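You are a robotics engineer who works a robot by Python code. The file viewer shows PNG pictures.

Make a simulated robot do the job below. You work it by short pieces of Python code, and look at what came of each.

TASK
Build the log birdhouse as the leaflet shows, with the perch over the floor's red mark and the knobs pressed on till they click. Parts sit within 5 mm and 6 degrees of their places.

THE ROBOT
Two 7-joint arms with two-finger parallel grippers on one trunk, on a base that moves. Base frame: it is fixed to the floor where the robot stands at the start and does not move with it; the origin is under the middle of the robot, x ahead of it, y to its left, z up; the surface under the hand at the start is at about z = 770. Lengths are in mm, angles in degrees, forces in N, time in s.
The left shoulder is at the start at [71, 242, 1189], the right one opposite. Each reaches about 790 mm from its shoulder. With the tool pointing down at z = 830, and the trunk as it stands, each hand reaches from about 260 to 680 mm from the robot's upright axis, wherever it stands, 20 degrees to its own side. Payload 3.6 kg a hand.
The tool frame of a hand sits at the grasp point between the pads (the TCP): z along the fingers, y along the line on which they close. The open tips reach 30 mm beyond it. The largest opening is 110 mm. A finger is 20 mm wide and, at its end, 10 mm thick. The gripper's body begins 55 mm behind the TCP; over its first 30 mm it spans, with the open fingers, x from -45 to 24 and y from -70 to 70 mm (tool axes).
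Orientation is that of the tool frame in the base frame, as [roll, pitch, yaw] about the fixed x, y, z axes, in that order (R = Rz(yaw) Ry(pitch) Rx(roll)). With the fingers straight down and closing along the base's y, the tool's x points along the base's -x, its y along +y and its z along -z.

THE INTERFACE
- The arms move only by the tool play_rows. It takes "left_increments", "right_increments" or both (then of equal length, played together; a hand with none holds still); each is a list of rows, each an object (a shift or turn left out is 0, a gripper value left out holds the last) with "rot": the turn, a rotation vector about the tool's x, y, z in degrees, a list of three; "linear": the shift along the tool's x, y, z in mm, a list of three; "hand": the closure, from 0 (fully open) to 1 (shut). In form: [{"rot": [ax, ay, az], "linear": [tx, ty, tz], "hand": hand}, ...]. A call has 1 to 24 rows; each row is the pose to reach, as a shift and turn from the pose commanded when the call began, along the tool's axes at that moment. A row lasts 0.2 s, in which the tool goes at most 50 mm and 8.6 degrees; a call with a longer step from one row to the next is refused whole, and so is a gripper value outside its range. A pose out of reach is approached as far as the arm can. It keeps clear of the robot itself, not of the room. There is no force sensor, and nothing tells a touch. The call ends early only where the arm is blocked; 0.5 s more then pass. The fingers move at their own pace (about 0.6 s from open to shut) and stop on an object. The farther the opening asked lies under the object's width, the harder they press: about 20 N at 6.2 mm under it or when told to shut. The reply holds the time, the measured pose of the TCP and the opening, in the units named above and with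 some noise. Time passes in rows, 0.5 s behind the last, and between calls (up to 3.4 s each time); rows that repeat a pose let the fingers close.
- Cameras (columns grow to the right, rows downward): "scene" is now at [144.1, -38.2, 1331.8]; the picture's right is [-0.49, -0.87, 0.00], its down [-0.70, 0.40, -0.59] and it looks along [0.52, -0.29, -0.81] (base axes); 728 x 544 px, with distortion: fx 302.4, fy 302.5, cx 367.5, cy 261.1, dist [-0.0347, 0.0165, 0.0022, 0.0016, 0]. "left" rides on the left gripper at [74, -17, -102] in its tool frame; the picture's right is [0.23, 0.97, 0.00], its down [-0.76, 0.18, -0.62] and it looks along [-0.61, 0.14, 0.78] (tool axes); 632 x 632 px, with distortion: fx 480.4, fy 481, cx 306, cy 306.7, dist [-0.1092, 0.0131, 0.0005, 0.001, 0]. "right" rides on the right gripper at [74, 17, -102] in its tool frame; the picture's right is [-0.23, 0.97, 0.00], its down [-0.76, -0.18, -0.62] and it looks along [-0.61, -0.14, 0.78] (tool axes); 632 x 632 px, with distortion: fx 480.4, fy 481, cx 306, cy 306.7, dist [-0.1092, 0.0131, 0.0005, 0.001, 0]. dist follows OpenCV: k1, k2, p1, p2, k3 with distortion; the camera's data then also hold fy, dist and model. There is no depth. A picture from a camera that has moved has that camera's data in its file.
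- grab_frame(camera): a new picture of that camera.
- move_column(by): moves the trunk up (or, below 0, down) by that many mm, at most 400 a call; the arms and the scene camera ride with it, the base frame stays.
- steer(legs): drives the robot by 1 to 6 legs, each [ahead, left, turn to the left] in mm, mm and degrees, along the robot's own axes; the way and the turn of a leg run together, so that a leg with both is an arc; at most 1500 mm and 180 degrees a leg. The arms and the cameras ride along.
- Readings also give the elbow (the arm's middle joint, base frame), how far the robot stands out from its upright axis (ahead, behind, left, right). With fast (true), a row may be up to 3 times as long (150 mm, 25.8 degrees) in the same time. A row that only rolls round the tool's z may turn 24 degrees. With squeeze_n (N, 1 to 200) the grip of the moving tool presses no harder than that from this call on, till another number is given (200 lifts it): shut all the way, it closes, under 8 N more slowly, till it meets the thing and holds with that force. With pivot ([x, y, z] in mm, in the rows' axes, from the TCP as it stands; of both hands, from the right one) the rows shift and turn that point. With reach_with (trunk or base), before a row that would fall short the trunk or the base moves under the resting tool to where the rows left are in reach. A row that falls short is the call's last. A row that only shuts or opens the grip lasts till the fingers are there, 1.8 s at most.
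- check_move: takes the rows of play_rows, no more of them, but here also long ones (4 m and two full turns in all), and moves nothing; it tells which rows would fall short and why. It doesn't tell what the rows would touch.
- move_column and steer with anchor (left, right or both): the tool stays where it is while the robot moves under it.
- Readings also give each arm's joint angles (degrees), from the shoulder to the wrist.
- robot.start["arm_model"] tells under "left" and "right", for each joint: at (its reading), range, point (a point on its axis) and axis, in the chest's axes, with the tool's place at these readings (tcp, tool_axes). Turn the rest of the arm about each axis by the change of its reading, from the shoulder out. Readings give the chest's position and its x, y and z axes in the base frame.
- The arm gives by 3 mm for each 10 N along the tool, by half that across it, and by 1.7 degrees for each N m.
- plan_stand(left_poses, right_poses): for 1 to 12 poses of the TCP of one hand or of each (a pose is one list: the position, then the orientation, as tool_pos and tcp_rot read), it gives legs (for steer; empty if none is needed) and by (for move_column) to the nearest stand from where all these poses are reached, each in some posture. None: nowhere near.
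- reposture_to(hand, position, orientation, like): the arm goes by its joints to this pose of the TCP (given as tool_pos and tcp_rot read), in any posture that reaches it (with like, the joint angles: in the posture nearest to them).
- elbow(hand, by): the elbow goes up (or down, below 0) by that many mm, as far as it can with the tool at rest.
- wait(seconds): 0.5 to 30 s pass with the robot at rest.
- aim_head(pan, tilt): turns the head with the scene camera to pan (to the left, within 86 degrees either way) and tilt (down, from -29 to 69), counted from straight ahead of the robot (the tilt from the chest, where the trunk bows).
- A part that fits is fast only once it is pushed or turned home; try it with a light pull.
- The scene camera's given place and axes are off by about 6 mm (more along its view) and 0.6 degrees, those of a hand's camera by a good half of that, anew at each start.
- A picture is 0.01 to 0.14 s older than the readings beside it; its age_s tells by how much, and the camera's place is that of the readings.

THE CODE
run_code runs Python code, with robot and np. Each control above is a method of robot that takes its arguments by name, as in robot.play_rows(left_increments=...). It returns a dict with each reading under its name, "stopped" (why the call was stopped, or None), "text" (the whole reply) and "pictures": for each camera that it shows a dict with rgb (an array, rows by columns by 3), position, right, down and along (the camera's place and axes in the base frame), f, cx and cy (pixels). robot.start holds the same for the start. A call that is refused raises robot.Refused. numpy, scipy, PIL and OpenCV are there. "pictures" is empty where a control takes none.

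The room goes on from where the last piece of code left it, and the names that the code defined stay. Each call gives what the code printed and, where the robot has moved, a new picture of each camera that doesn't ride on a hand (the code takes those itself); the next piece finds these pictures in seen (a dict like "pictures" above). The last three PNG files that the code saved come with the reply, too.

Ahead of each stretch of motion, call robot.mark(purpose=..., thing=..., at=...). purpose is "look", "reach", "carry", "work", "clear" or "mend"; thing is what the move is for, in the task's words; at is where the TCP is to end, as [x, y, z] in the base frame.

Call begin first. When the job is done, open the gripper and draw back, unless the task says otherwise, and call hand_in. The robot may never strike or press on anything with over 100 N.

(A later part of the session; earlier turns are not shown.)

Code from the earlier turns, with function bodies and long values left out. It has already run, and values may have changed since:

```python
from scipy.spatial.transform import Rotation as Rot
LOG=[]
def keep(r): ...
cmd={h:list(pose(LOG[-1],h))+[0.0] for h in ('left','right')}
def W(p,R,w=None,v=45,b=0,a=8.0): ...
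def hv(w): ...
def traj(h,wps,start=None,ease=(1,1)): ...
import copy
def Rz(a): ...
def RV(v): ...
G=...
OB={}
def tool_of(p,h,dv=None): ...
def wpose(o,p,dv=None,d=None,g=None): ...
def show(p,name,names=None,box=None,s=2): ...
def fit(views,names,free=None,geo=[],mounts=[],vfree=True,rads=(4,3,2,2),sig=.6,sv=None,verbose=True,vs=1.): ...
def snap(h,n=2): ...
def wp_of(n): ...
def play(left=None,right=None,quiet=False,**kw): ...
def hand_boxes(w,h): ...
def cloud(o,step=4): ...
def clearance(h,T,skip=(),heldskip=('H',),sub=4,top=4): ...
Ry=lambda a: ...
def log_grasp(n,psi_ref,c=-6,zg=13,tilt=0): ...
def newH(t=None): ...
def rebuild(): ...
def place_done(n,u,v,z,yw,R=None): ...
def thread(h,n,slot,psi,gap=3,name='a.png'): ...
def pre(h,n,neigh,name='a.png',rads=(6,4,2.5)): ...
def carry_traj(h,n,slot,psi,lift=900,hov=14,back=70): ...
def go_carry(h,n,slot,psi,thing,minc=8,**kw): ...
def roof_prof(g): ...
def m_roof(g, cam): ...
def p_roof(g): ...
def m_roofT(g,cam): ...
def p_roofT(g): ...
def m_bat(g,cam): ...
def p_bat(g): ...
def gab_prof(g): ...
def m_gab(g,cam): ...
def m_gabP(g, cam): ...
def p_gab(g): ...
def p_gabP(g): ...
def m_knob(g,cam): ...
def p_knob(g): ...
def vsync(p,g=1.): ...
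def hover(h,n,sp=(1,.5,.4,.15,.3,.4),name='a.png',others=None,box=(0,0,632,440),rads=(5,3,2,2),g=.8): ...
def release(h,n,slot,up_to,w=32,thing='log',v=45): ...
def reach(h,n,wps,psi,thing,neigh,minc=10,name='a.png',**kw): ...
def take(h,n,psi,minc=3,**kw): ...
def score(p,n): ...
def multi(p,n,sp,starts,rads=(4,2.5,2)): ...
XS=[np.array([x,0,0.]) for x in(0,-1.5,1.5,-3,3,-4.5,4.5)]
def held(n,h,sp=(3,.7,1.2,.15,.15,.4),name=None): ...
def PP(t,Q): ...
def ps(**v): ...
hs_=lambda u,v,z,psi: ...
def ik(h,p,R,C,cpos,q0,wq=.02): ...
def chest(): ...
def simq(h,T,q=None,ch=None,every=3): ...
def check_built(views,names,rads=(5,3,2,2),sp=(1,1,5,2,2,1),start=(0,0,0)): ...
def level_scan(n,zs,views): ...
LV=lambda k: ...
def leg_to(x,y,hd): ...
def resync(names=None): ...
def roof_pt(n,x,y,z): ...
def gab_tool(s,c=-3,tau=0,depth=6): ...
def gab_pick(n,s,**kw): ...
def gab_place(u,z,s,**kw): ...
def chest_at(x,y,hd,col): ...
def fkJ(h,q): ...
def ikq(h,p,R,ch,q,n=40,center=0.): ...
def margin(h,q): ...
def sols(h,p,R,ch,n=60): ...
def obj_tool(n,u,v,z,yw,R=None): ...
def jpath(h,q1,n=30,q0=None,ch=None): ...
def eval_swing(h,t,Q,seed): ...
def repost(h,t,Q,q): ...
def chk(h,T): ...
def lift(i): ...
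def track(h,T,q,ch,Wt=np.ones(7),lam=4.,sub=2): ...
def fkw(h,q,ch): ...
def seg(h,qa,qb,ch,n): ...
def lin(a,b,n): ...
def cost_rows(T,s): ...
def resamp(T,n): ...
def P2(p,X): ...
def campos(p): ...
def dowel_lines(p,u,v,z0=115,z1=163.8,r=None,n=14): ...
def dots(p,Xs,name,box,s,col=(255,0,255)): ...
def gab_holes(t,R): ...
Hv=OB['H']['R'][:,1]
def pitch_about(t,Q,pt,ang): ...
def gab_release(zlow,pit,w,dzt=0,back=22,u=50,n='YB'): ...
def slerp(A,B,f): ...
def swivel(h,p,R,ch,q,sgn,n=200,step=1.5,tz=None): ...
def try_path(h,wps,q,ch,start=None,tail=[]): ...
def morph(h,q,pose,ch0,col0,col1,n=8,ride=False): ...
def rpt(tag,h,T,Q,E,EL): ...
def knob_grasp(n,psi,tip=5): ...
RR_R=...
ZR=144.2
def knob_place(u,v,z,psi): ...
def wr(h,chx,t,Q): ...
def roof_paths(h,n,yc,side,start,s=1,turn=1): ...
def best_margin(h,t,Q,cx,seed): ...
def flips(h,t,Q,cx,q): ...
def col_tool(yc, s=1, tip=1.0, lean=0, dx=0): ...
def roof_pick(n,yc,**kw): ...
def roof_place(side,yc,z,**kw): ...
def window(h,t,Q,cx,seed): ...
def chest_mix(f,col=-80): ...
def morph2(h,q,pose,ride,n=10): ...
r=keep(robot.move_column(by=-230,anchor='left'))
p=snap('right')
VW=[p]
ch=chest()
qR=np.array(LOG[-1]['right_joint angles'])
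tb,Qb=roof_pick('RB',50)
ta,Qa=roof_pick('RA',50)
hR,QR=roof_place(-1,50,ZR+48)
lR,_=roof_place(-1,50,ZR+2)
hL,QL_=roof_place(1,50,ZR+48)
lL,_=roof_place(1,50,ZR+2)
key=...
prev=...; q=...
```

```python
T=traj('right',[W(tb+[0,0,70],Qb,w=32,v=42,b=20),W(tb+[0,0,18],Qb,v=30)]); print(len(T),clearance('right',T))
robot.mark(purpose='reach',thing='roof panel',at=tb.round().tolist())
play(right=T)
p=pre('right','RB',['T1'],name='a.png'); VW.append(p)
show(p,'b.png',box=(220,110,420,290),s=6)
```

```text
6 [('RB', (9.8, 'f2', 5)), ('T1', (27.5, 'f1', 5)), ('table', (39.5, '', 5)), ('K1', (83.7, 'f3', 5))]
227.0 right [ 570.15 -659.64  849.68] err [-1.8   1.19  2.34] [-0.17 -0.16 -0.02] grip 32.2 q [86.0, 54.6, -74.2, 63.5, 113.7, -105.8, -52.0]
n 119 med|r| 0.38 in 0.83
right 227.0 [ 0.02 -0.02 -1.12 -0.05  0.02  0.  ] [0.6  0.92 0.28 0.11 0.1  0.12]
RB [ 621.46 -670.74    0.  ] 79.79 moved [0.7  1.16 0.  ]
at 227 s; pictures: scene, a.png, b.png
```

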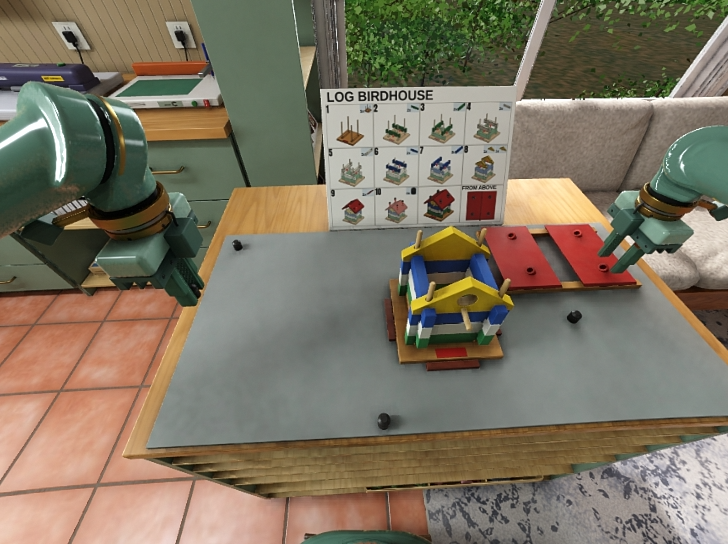

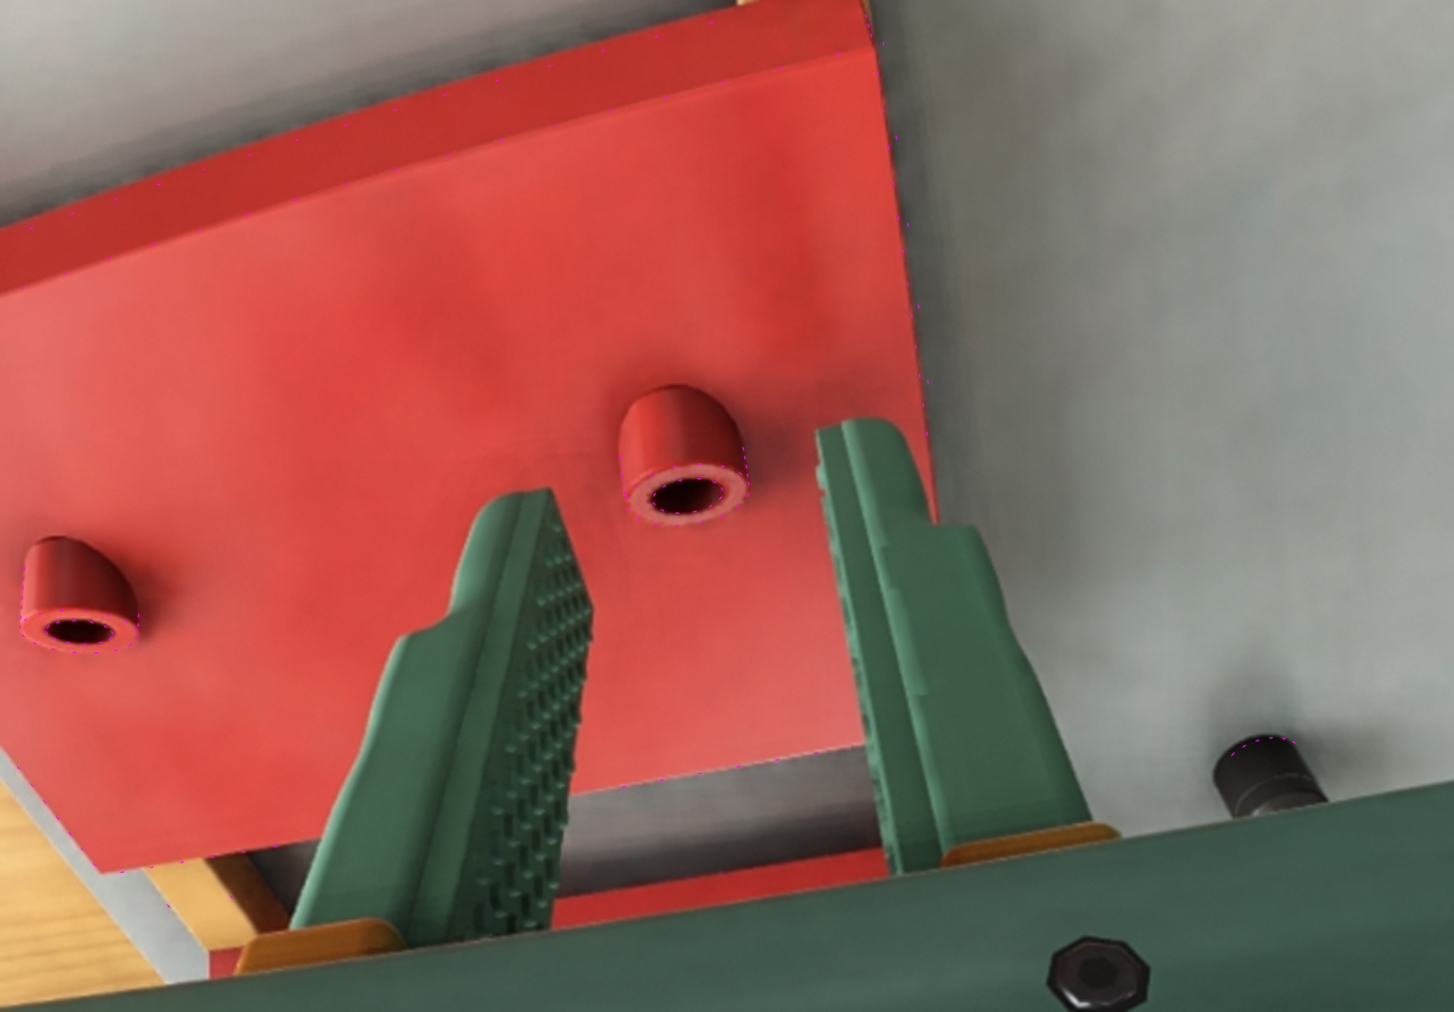

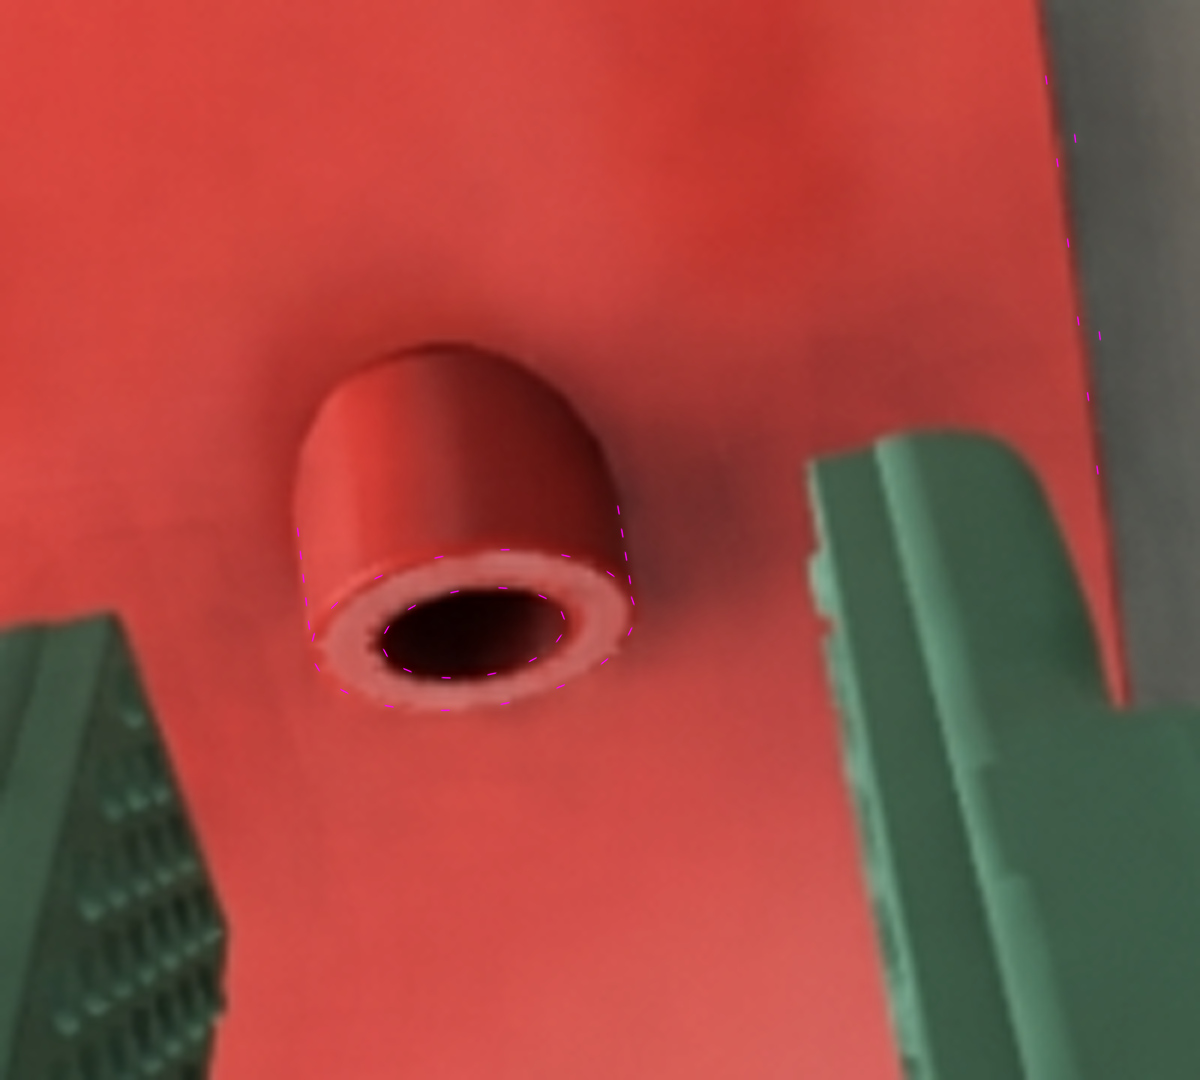

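```python
tb,Qb=roof_pick('RB',50,tip=.4)
T=traj('right',[W(tb,Qb,v=9)],ease=(0,1)); print(len(T),tb-cmd['right'][0])
play(right=T)
p=pre('right','RB',['T1'],name=None); VW.append(p); print('to go',roof_pick('RB',50,tip=.4)[0]-cmd['right'][0])
t,R=tool_of(p,'right'); w=LOG[-1]['right_grip_width']/2
X=np.array([t+R@np.array([x,s*(w+y),30]) for x in(-10,0,10) for s in(1,-1) for y in(0,10)])
dots(p,X,'b.png',(190,140,440,300),5)
```

```text
3 [  2.48  -0.05 -19.74]
227.9 right [ 572.48 -660.76  830.  ] err [-0.14 -0.95  1.27] [ 0.44 -0.12 -0.19] grip 32.2 q [84.0, 53.2, -73.7, 60.5, 112.3, -103.1, -54.9]
n 98 med|r| 0.34 in 0.8
right 227.9 [-0.02  0.02 -0.61 -0.03 -0.02  0.  ] [0.93 0.93 0.28 0.11 0.09 0.12]
RB [ 621.79 -671.87    0.  ] 79.59 moved [ 0.34 -1.14  0.  ]
to go [ 0.5   0.02 -0.63]
at 228 s; pictures: scene, b.png
```

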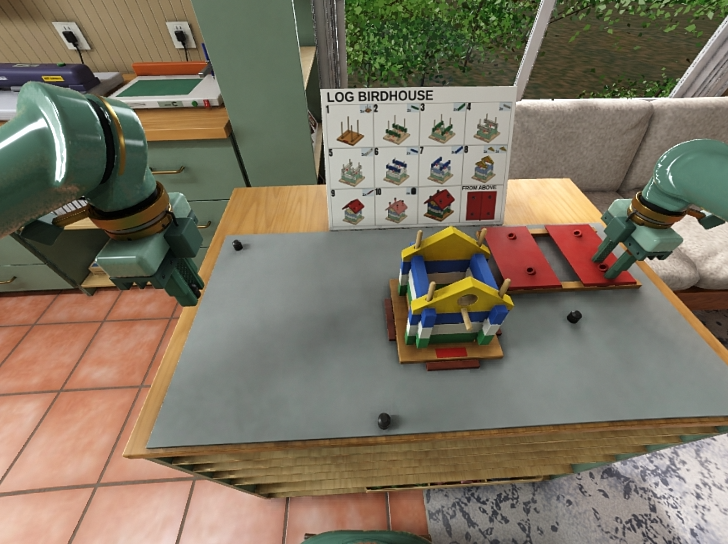

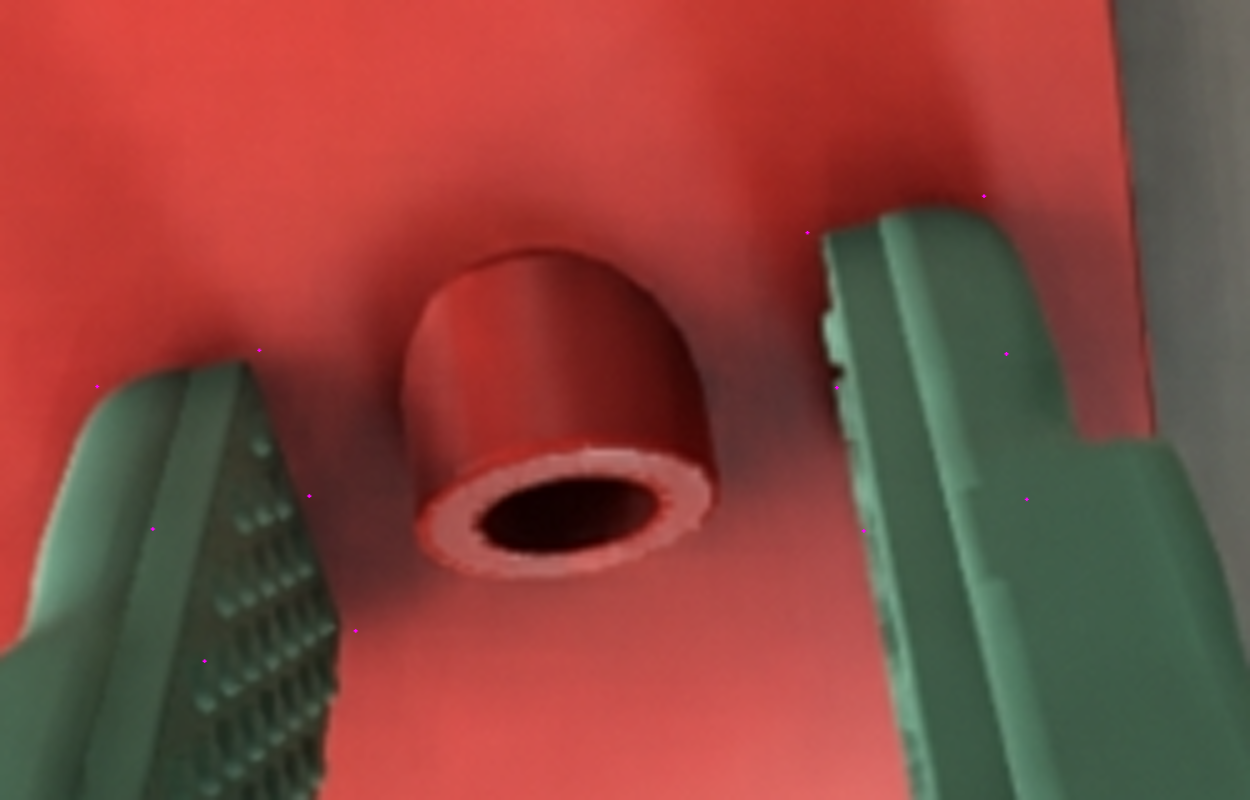

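```python
tb,Qb=roof_pick('RB',50,tip=.1)
r=play(right=[(tb,Qb,hv(24)),(tb,Qb,hv(4)),(tb,Qb,hv(4))])
def attach_roof(n,h):
    t,R=wp_of(n); t=t+R@[0,0,G['rz']+G['rt']]; tt,RR=cmd[h][0],cmd[h][1]
    OB[n]=dict(ty='roof',t=RR.T@(t-tt),R=RR.T@R,mode='free',frame=h); return OB[n]
RB0=copy.deepcopy(OB['RB']); attach_roof('RB','right')
p=snap('right'); multi(p,'RB',(1.5,1,1,.5,.5,1),XS[:3]); show(p,'b.png',box=(0,0,632,440),s=2.3)
if 15<r['right_grip_width']<18.5:
    robot.mark(purpose='carry',thing='roof panel',at=roof_place(-1,50,ZR)[0].round().tolist())
    play(right=traj('right',[W(tb+[0,0,22],Qb,v=8)],ease=(1,0)))
    p=snap('right'); show(p,'a.png',box=(0,0,632,440),s=2.3)
```

```text
228.8 right [ 573.07 -661.88  831.28] err [ 0.08 -1.11  2.84] [-0.09  0.03  0.21] grip 17.2 q [84.1, 53.0, -73.8, 60.8, 111.9, -103.2, -54.5]
scores [0.73, 0.67, 0.42]
RB in hand [  2.41 -50.09  30.95] [-179.91    0.09 -179.89] sd [0.1  0.08 0.21 0.19 0.23 0.11]
230.0 right [ 573.83 -660.71  849.71] err [ 0.84  0.06 -0.73] [-0.11  0.12  0.04] grip 17.2 q [86.1, 53.8, -73.6, 62.0, 113.8, -106.7, -52.4]
at 230 s; pictures: scene, b.png, a.png
```

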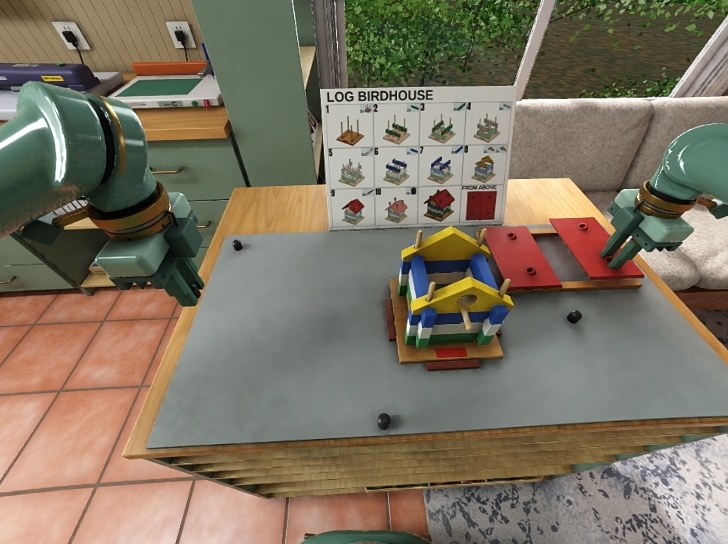

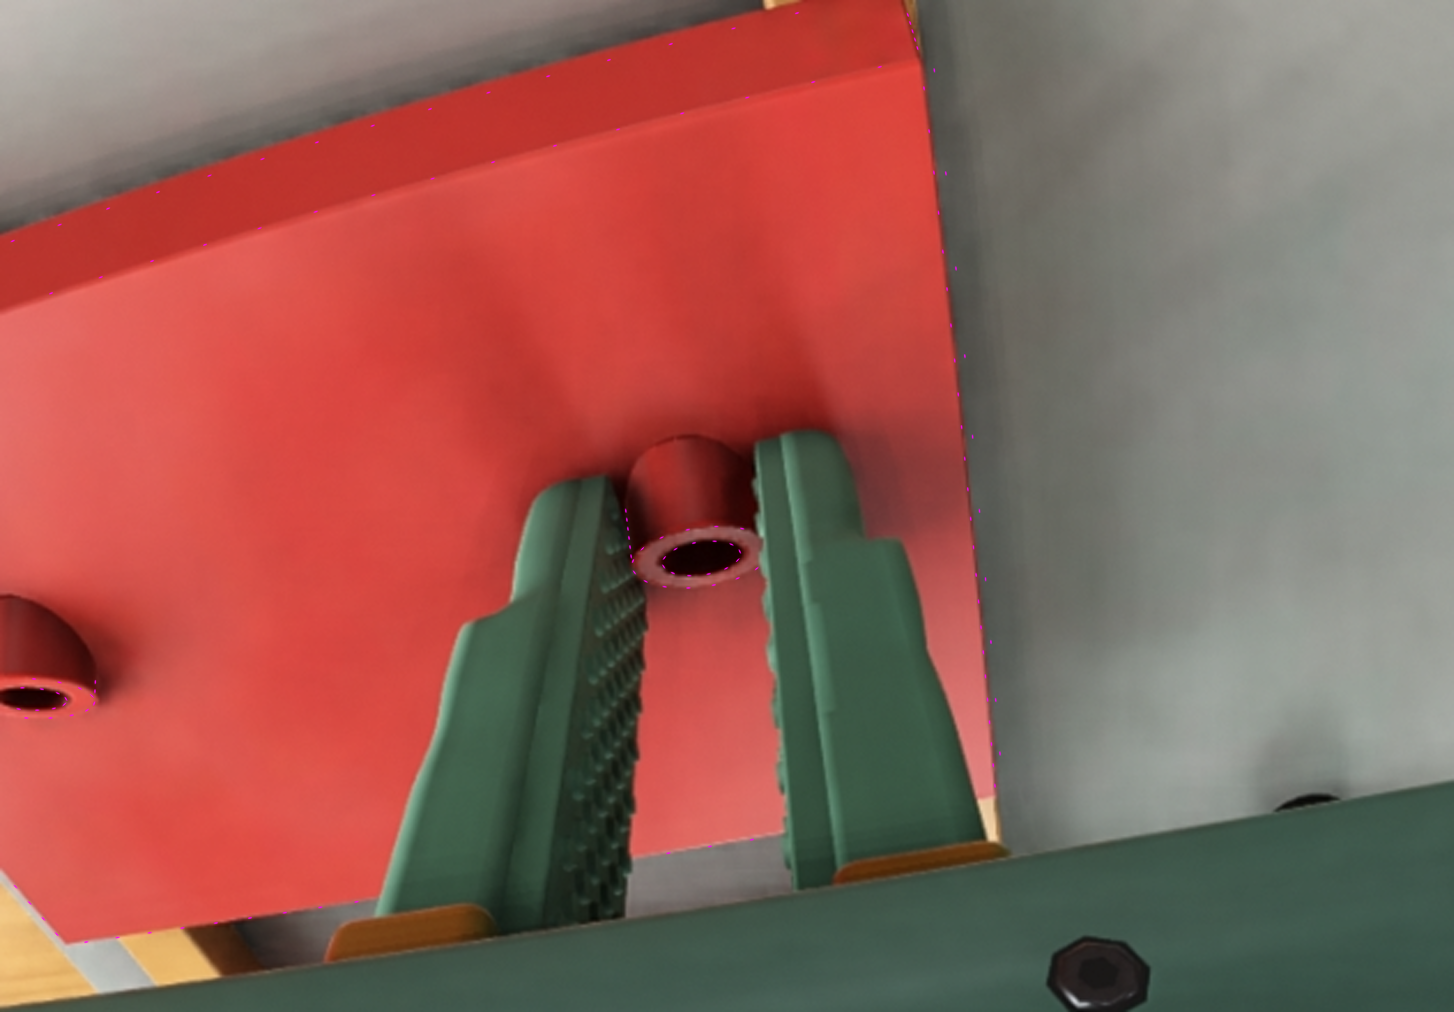

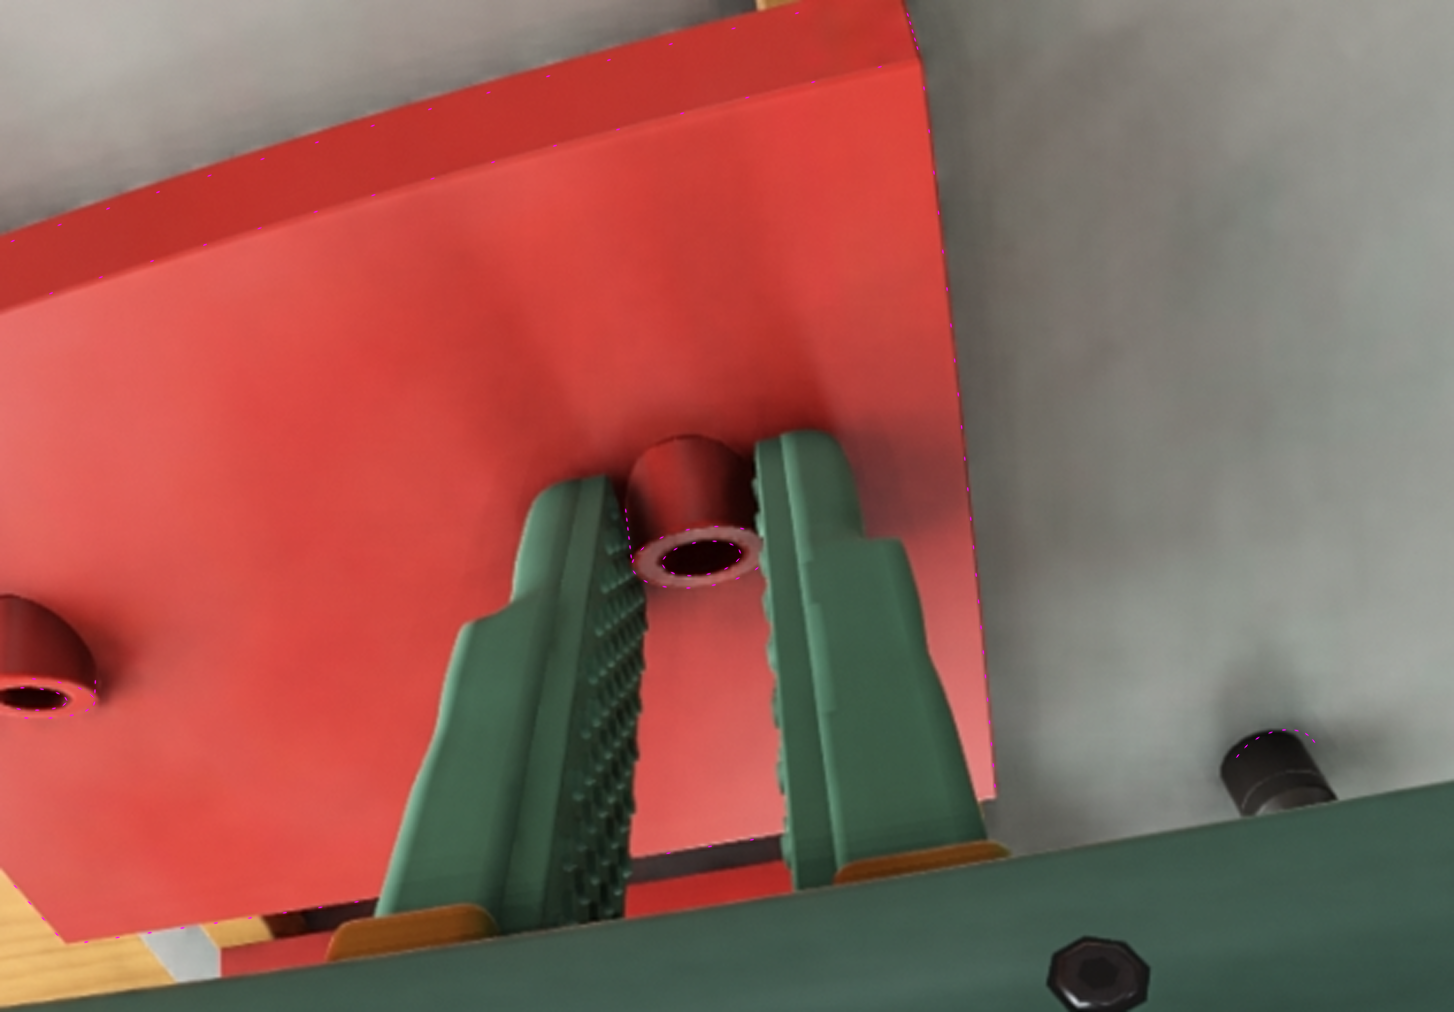

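```python
o=OB['RB']; multi(p,'RB',(.7,.5,.7,.5,.5,.5),XS[:1])
ch=chest(); qR=np.array(LOG[-1]['right_joint angles']); p0,Q0=cmd['right'][0].copy(),cmd['right'][1].copy()
hR,QR=obj_tool('RB',0,-50,ZR+46,0,RR_R); lR,_=obj_tool('RB',0,-50,ZR+1,0,RR_R)
mid=hR-110*Hv+[0,0,18]
T,Q,E,EL=try_path('right',[W(p0+[0,0,35],Q0,v=25,b=25),W(mid,slerp(Q0,QR,.85),v=36,a=6,b=50),W(hR+[0,0,16],QR,v=28,b=14),W(hR,QR,v=12)],qR,ch,tail=[(lR,QR,0)]); rpt('carry',"right",T,Q,E,EL)
c=clearance('right',T[:-2],heldskip=(),top=5); ck=chk('right',T+[(lR,QR,0)]); print(c,ck,clearance('right',T,heldskip=(),top=2))
if 'every row' in ck and all(v[0]>12 for k,v in c):
    play(right=T)
    p=snap('right'); show(p,'a.png',box=(0,0,632,440),s=2.3)
    p2=snap('scene'); show(p2,'b.png',box=(370,130,620,380),s=5)
```

```text
scores [0.72]
RB in hand [  2.42 -50.09  31.04] [-179.88    0.06 -179.87] sd [0.11 0.07 0.19 0.14 0.21 0.08]
carry 15 end [ 86.  66. -70. 119. 134. -84. -21.] E 0.2 mg 14 J4max 119.0 el [ 229. -623. 1073.] minel 1061.0
[('T2', (20.1, '*RB2', 0)), ('T1', (21.2, '*RB1', 0)), ('H', (24.6, '*RB0', 12)), ('YF', (39.1, '*RB1', 12)), ('YB', (39.1, '*RB2', 12))] every row is in reach [('H', (8.1, '*RB0', 14)), ('T2', (20.1, '*RB2', 0))]
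233.4 right [ 492.1  -362.36  994.06] err [-2.34  3.   -0.66] [-0.21  0.11  0.22] grip 17.2 q [90.3, 65.1, -67.7, 118.5, 139.9, -90.1, -14.8]
at 233 s; pictures: scene, a.png, b.png
```

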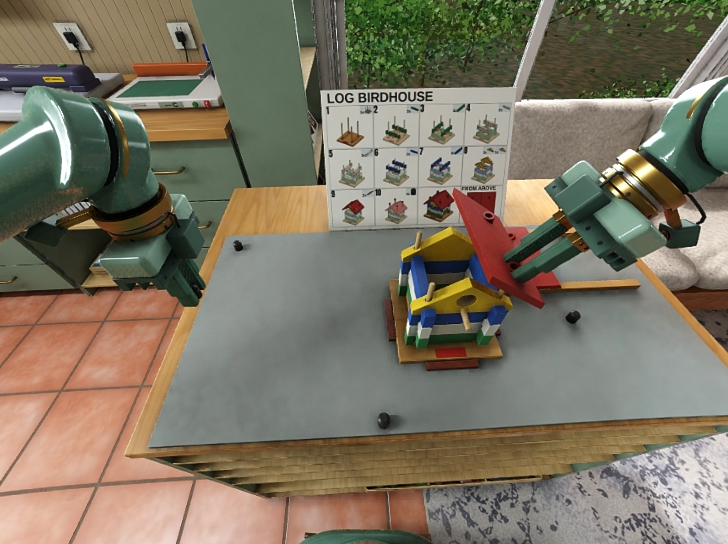

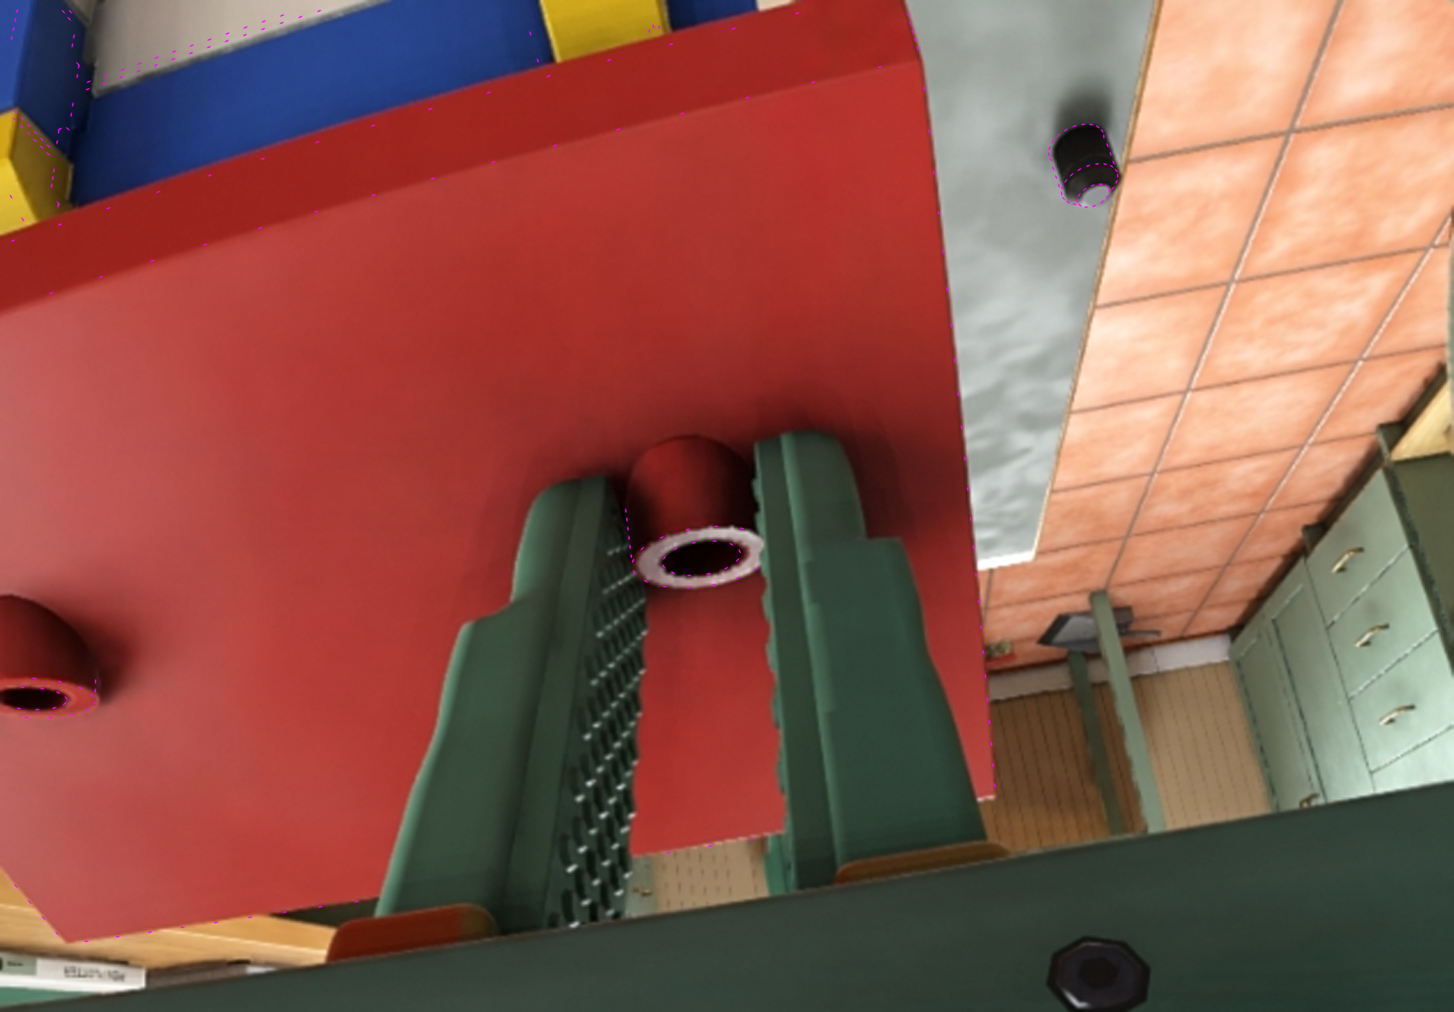

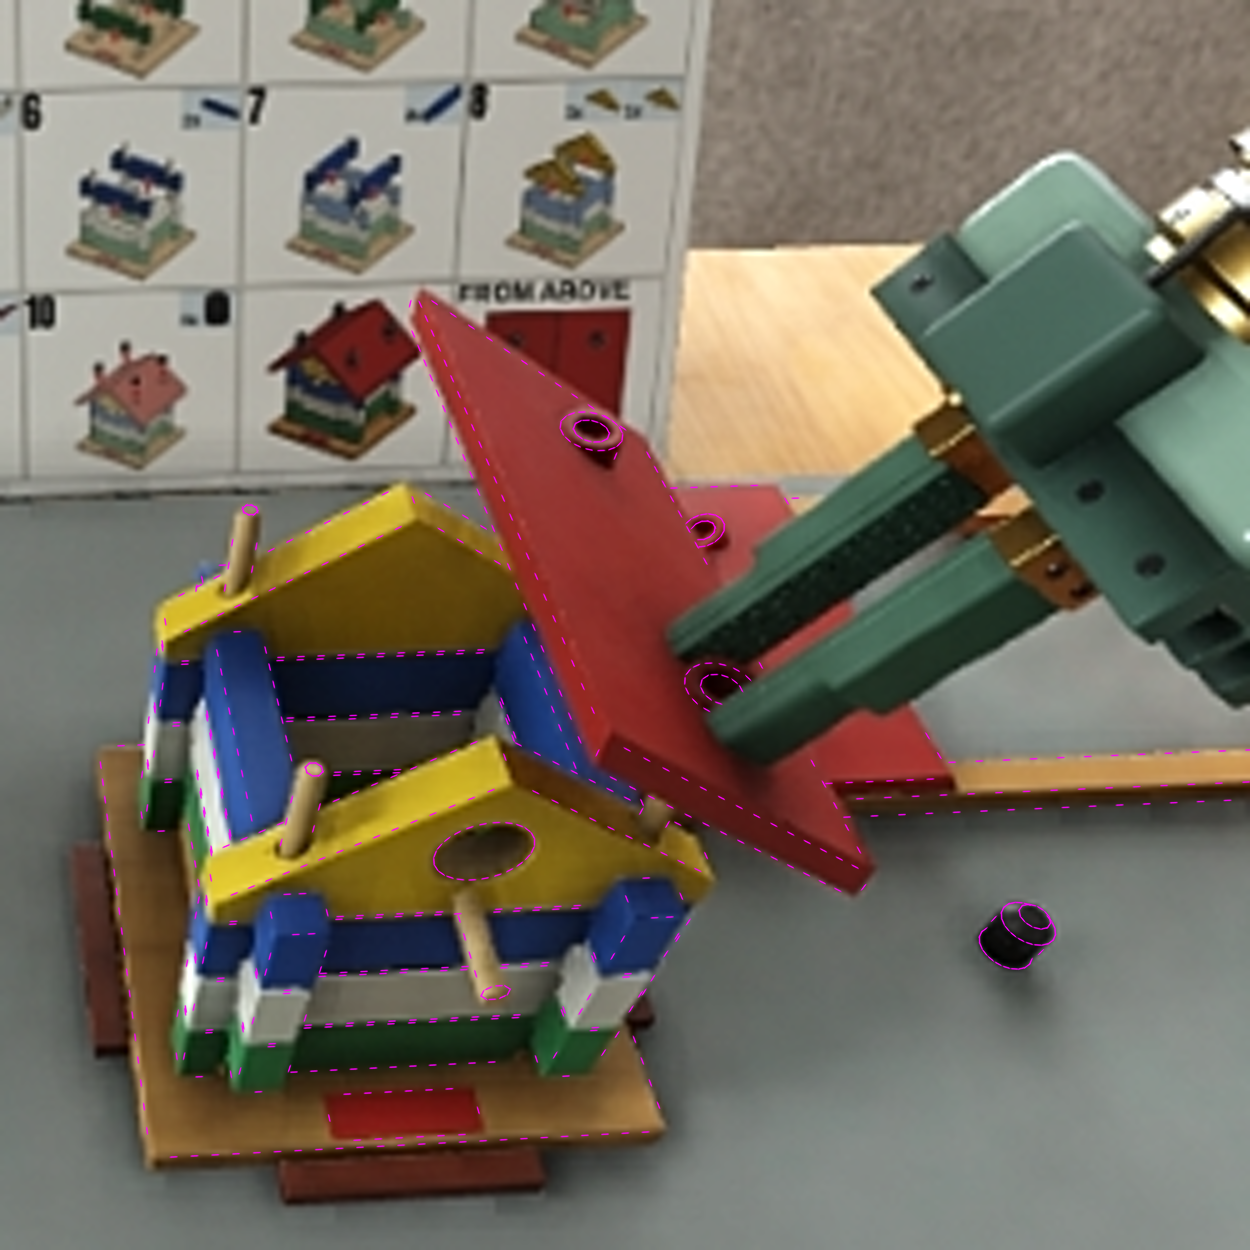

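```python
def euler_rel(R,Rn): return np.degrees(Rot.from_matrix(R@Rn.T).as_rotvec())
def roof_rel(n,p,Rn,o=None):
    t,R=wpose(o or OB[n],p); T0,Q0=wp_of('H'); t=Q0.T@(t-T0); R=Q0.T@R
    hs=[t+R@np.array([0,y,0]) for y in (50,-50)]
    return 'holes',np.round(hs,1).tolist(),'rot',euler_rel(R,Rn).round(2)
def scene_rel(n,Rn,names,name='b.png',box=(380,170,580,380),s=6):
    p2=snap('scene',3); fit([p2],names,free=[],rads=(3,2,1.5),verbose=2,vs=2)
    oc=copy.deepcopy(OB[n]); oc['t0']=oc['t'].copy(); oc['R0']=oc['R'].copy(); oc['sp']=[3,3,3,.6,.6,.6]; p2['objs'][n]=oc
    fit([p2],[n],vfree=False,rads=(3,2,1.5)); print('scene',*roof_rel(n,p2,Rn,oc),'sd',oc['sd'])
    if name: show(p2,name,box=box,s=s)
    return p2
p=snap('right',3); print('reading',*roof_rel('RB',p,RR_R))
multi(p,'RB',(.7,.5,.7,.5,.5,.5),XS[:1])
fit([p],['B1','B2','B3','W3','W1','YB','YF','K2'],free=[],rads=(10,7,4,2.5,2),verbose=2,vs=2); print('hand',*roof_rel('RB',p,RR_R)); show(p,'a.png',box=(0,0,500,130),s=3)
p2=scene_rel('RB',RR_R,['H','YF','YB','B1','B2','B3','B4','W2','G2'])
```

```text
reading holes [[-52.9, -47.6, 189.5], [47.1, -47.2, 189.4]] rot [-0.22  0.07  0.22]
scores [0.7]
RB in hand [  2.33 -49.88  30.99] [-179.9    -0.1  -179.85] sd [0.11 0.08 0.2  0.16 0.22 0.08]
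n 99 med|r| 0.28 in 0.71
right 233.4 [ 0.87 -1.41  0.54 -0.04 -0.04 -0.05] [0.67 0.36 0.54 0.1  0.12 0.09]
hand holes [[-51.9, -48.8, 190.0], [48.1, -48.6, 190.0]] rot [-0.42  0.02  0.14]
n 347 med|r| 0.3 in 0.87
scene 233.4 [ 0.19 -0.03  0.61 -0.03  0.03 -0.  ] [1.3  1.29 1.34 0.15 0.15 0.17]
n 128 med|r| 0.22 in 0.85
scene holes [[-52.3, -47.7, 190.8], [47.7, -47.4, 190.8]] rot [-0.42 -0.02  0.19] sd [1.96 1.79 0.89 0.35 0.45 0.52]
at 233 s; pictures: a.png, b.png
```

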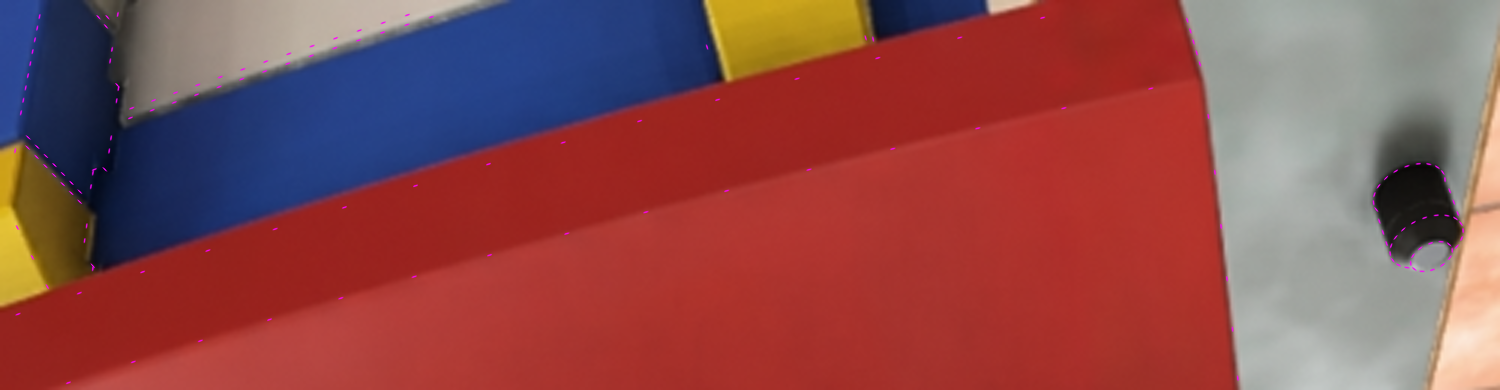

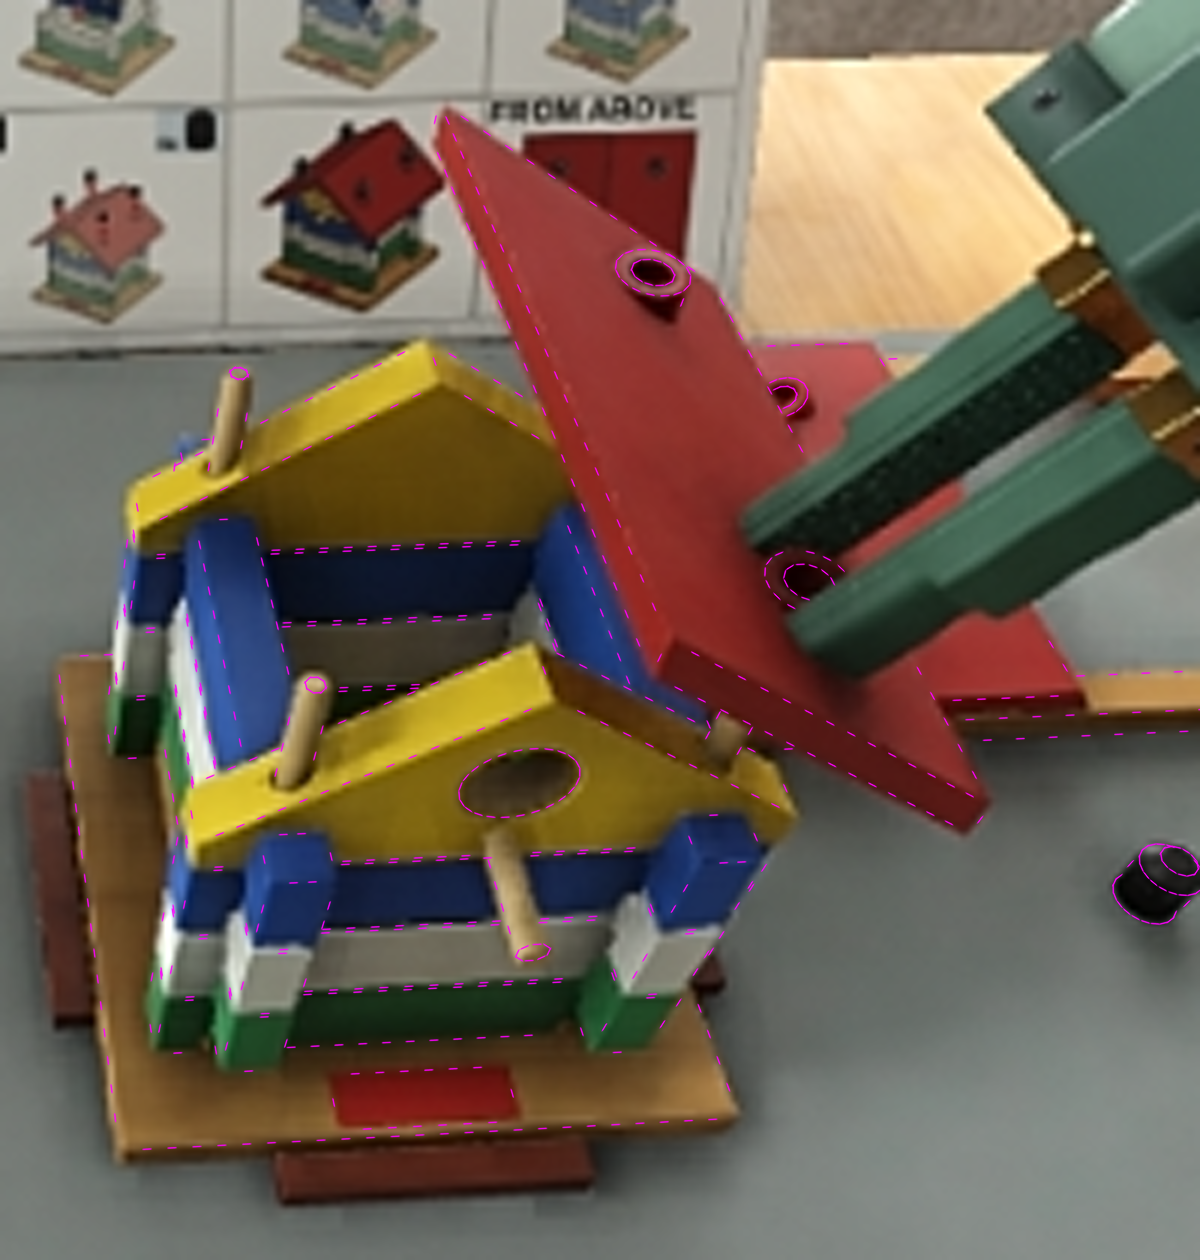

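```python
def sync_to(h,n,u,v,z,rot,Rn):
    tm,Rm=obj_tool(n,u,v,z,0,RV(rot)@Rn); print('sync',tm-cmd[h][0]); cmd[h][0],cmd[h][1]=tm.copy(),Rm.copy()
sync_to('right','RB',-2.2,-48.1,190.2,[-.4,0,.17],RR_R)
t1,Q1=obj_tool('RB',0,-50,ZR+40,0,RR_R); t2,_=obj_tool('RB',0,-50,ZR+22,0,RR_R)
T=traj('right',[W(t1,Q1,v=5),W(t2,Q1,v=5)],ease=(0,0)); print(len(T))
play(right=T)
p=snap('right',3); print('reading',*roof_rel('RB',p,RR_R)); show(p,'a.png',box=(0,0,632,440),s=2.3)
p2=scene_rel('RB',RR_R,['H','YF','YB','B1','B2','B3','B4','W2','G2'])
```

```text
sync [-1.57  2.12 -0.03]
5
234.8 right [ 495.06 -367.59  969.84] err [ 0.43 -2.05 -0.74] [0.25 0.18 0.1 ] grip 17.2 q [89.8, 66.1, -71.2, 118.1, 137.7, -86.1, -19.3]
reading holes [[-49.3, -51.8, 165.5], [50.7, -51.7, 165.1]] rot [0.21 0.22 0.1 ]
n 322 med|r| 0.28 in 0.91
scene 234.8 [ 0.23  0.05  0.45 -0.03  0.02 -0.01] [1.3  1.29 1.38 0.16 0.15 0.17]
n 123 med|r| 0.24 in 0.85
scene holes [[-48.9, -50.9, 166.5], [51.1, -50.5, 166.3]] rot [0.05 0.13 0.2 ] sd [2.01 1.79 0.95 0.37 0.47 0.53]
at 235 s; pictures: scene, a.png, b.png
```

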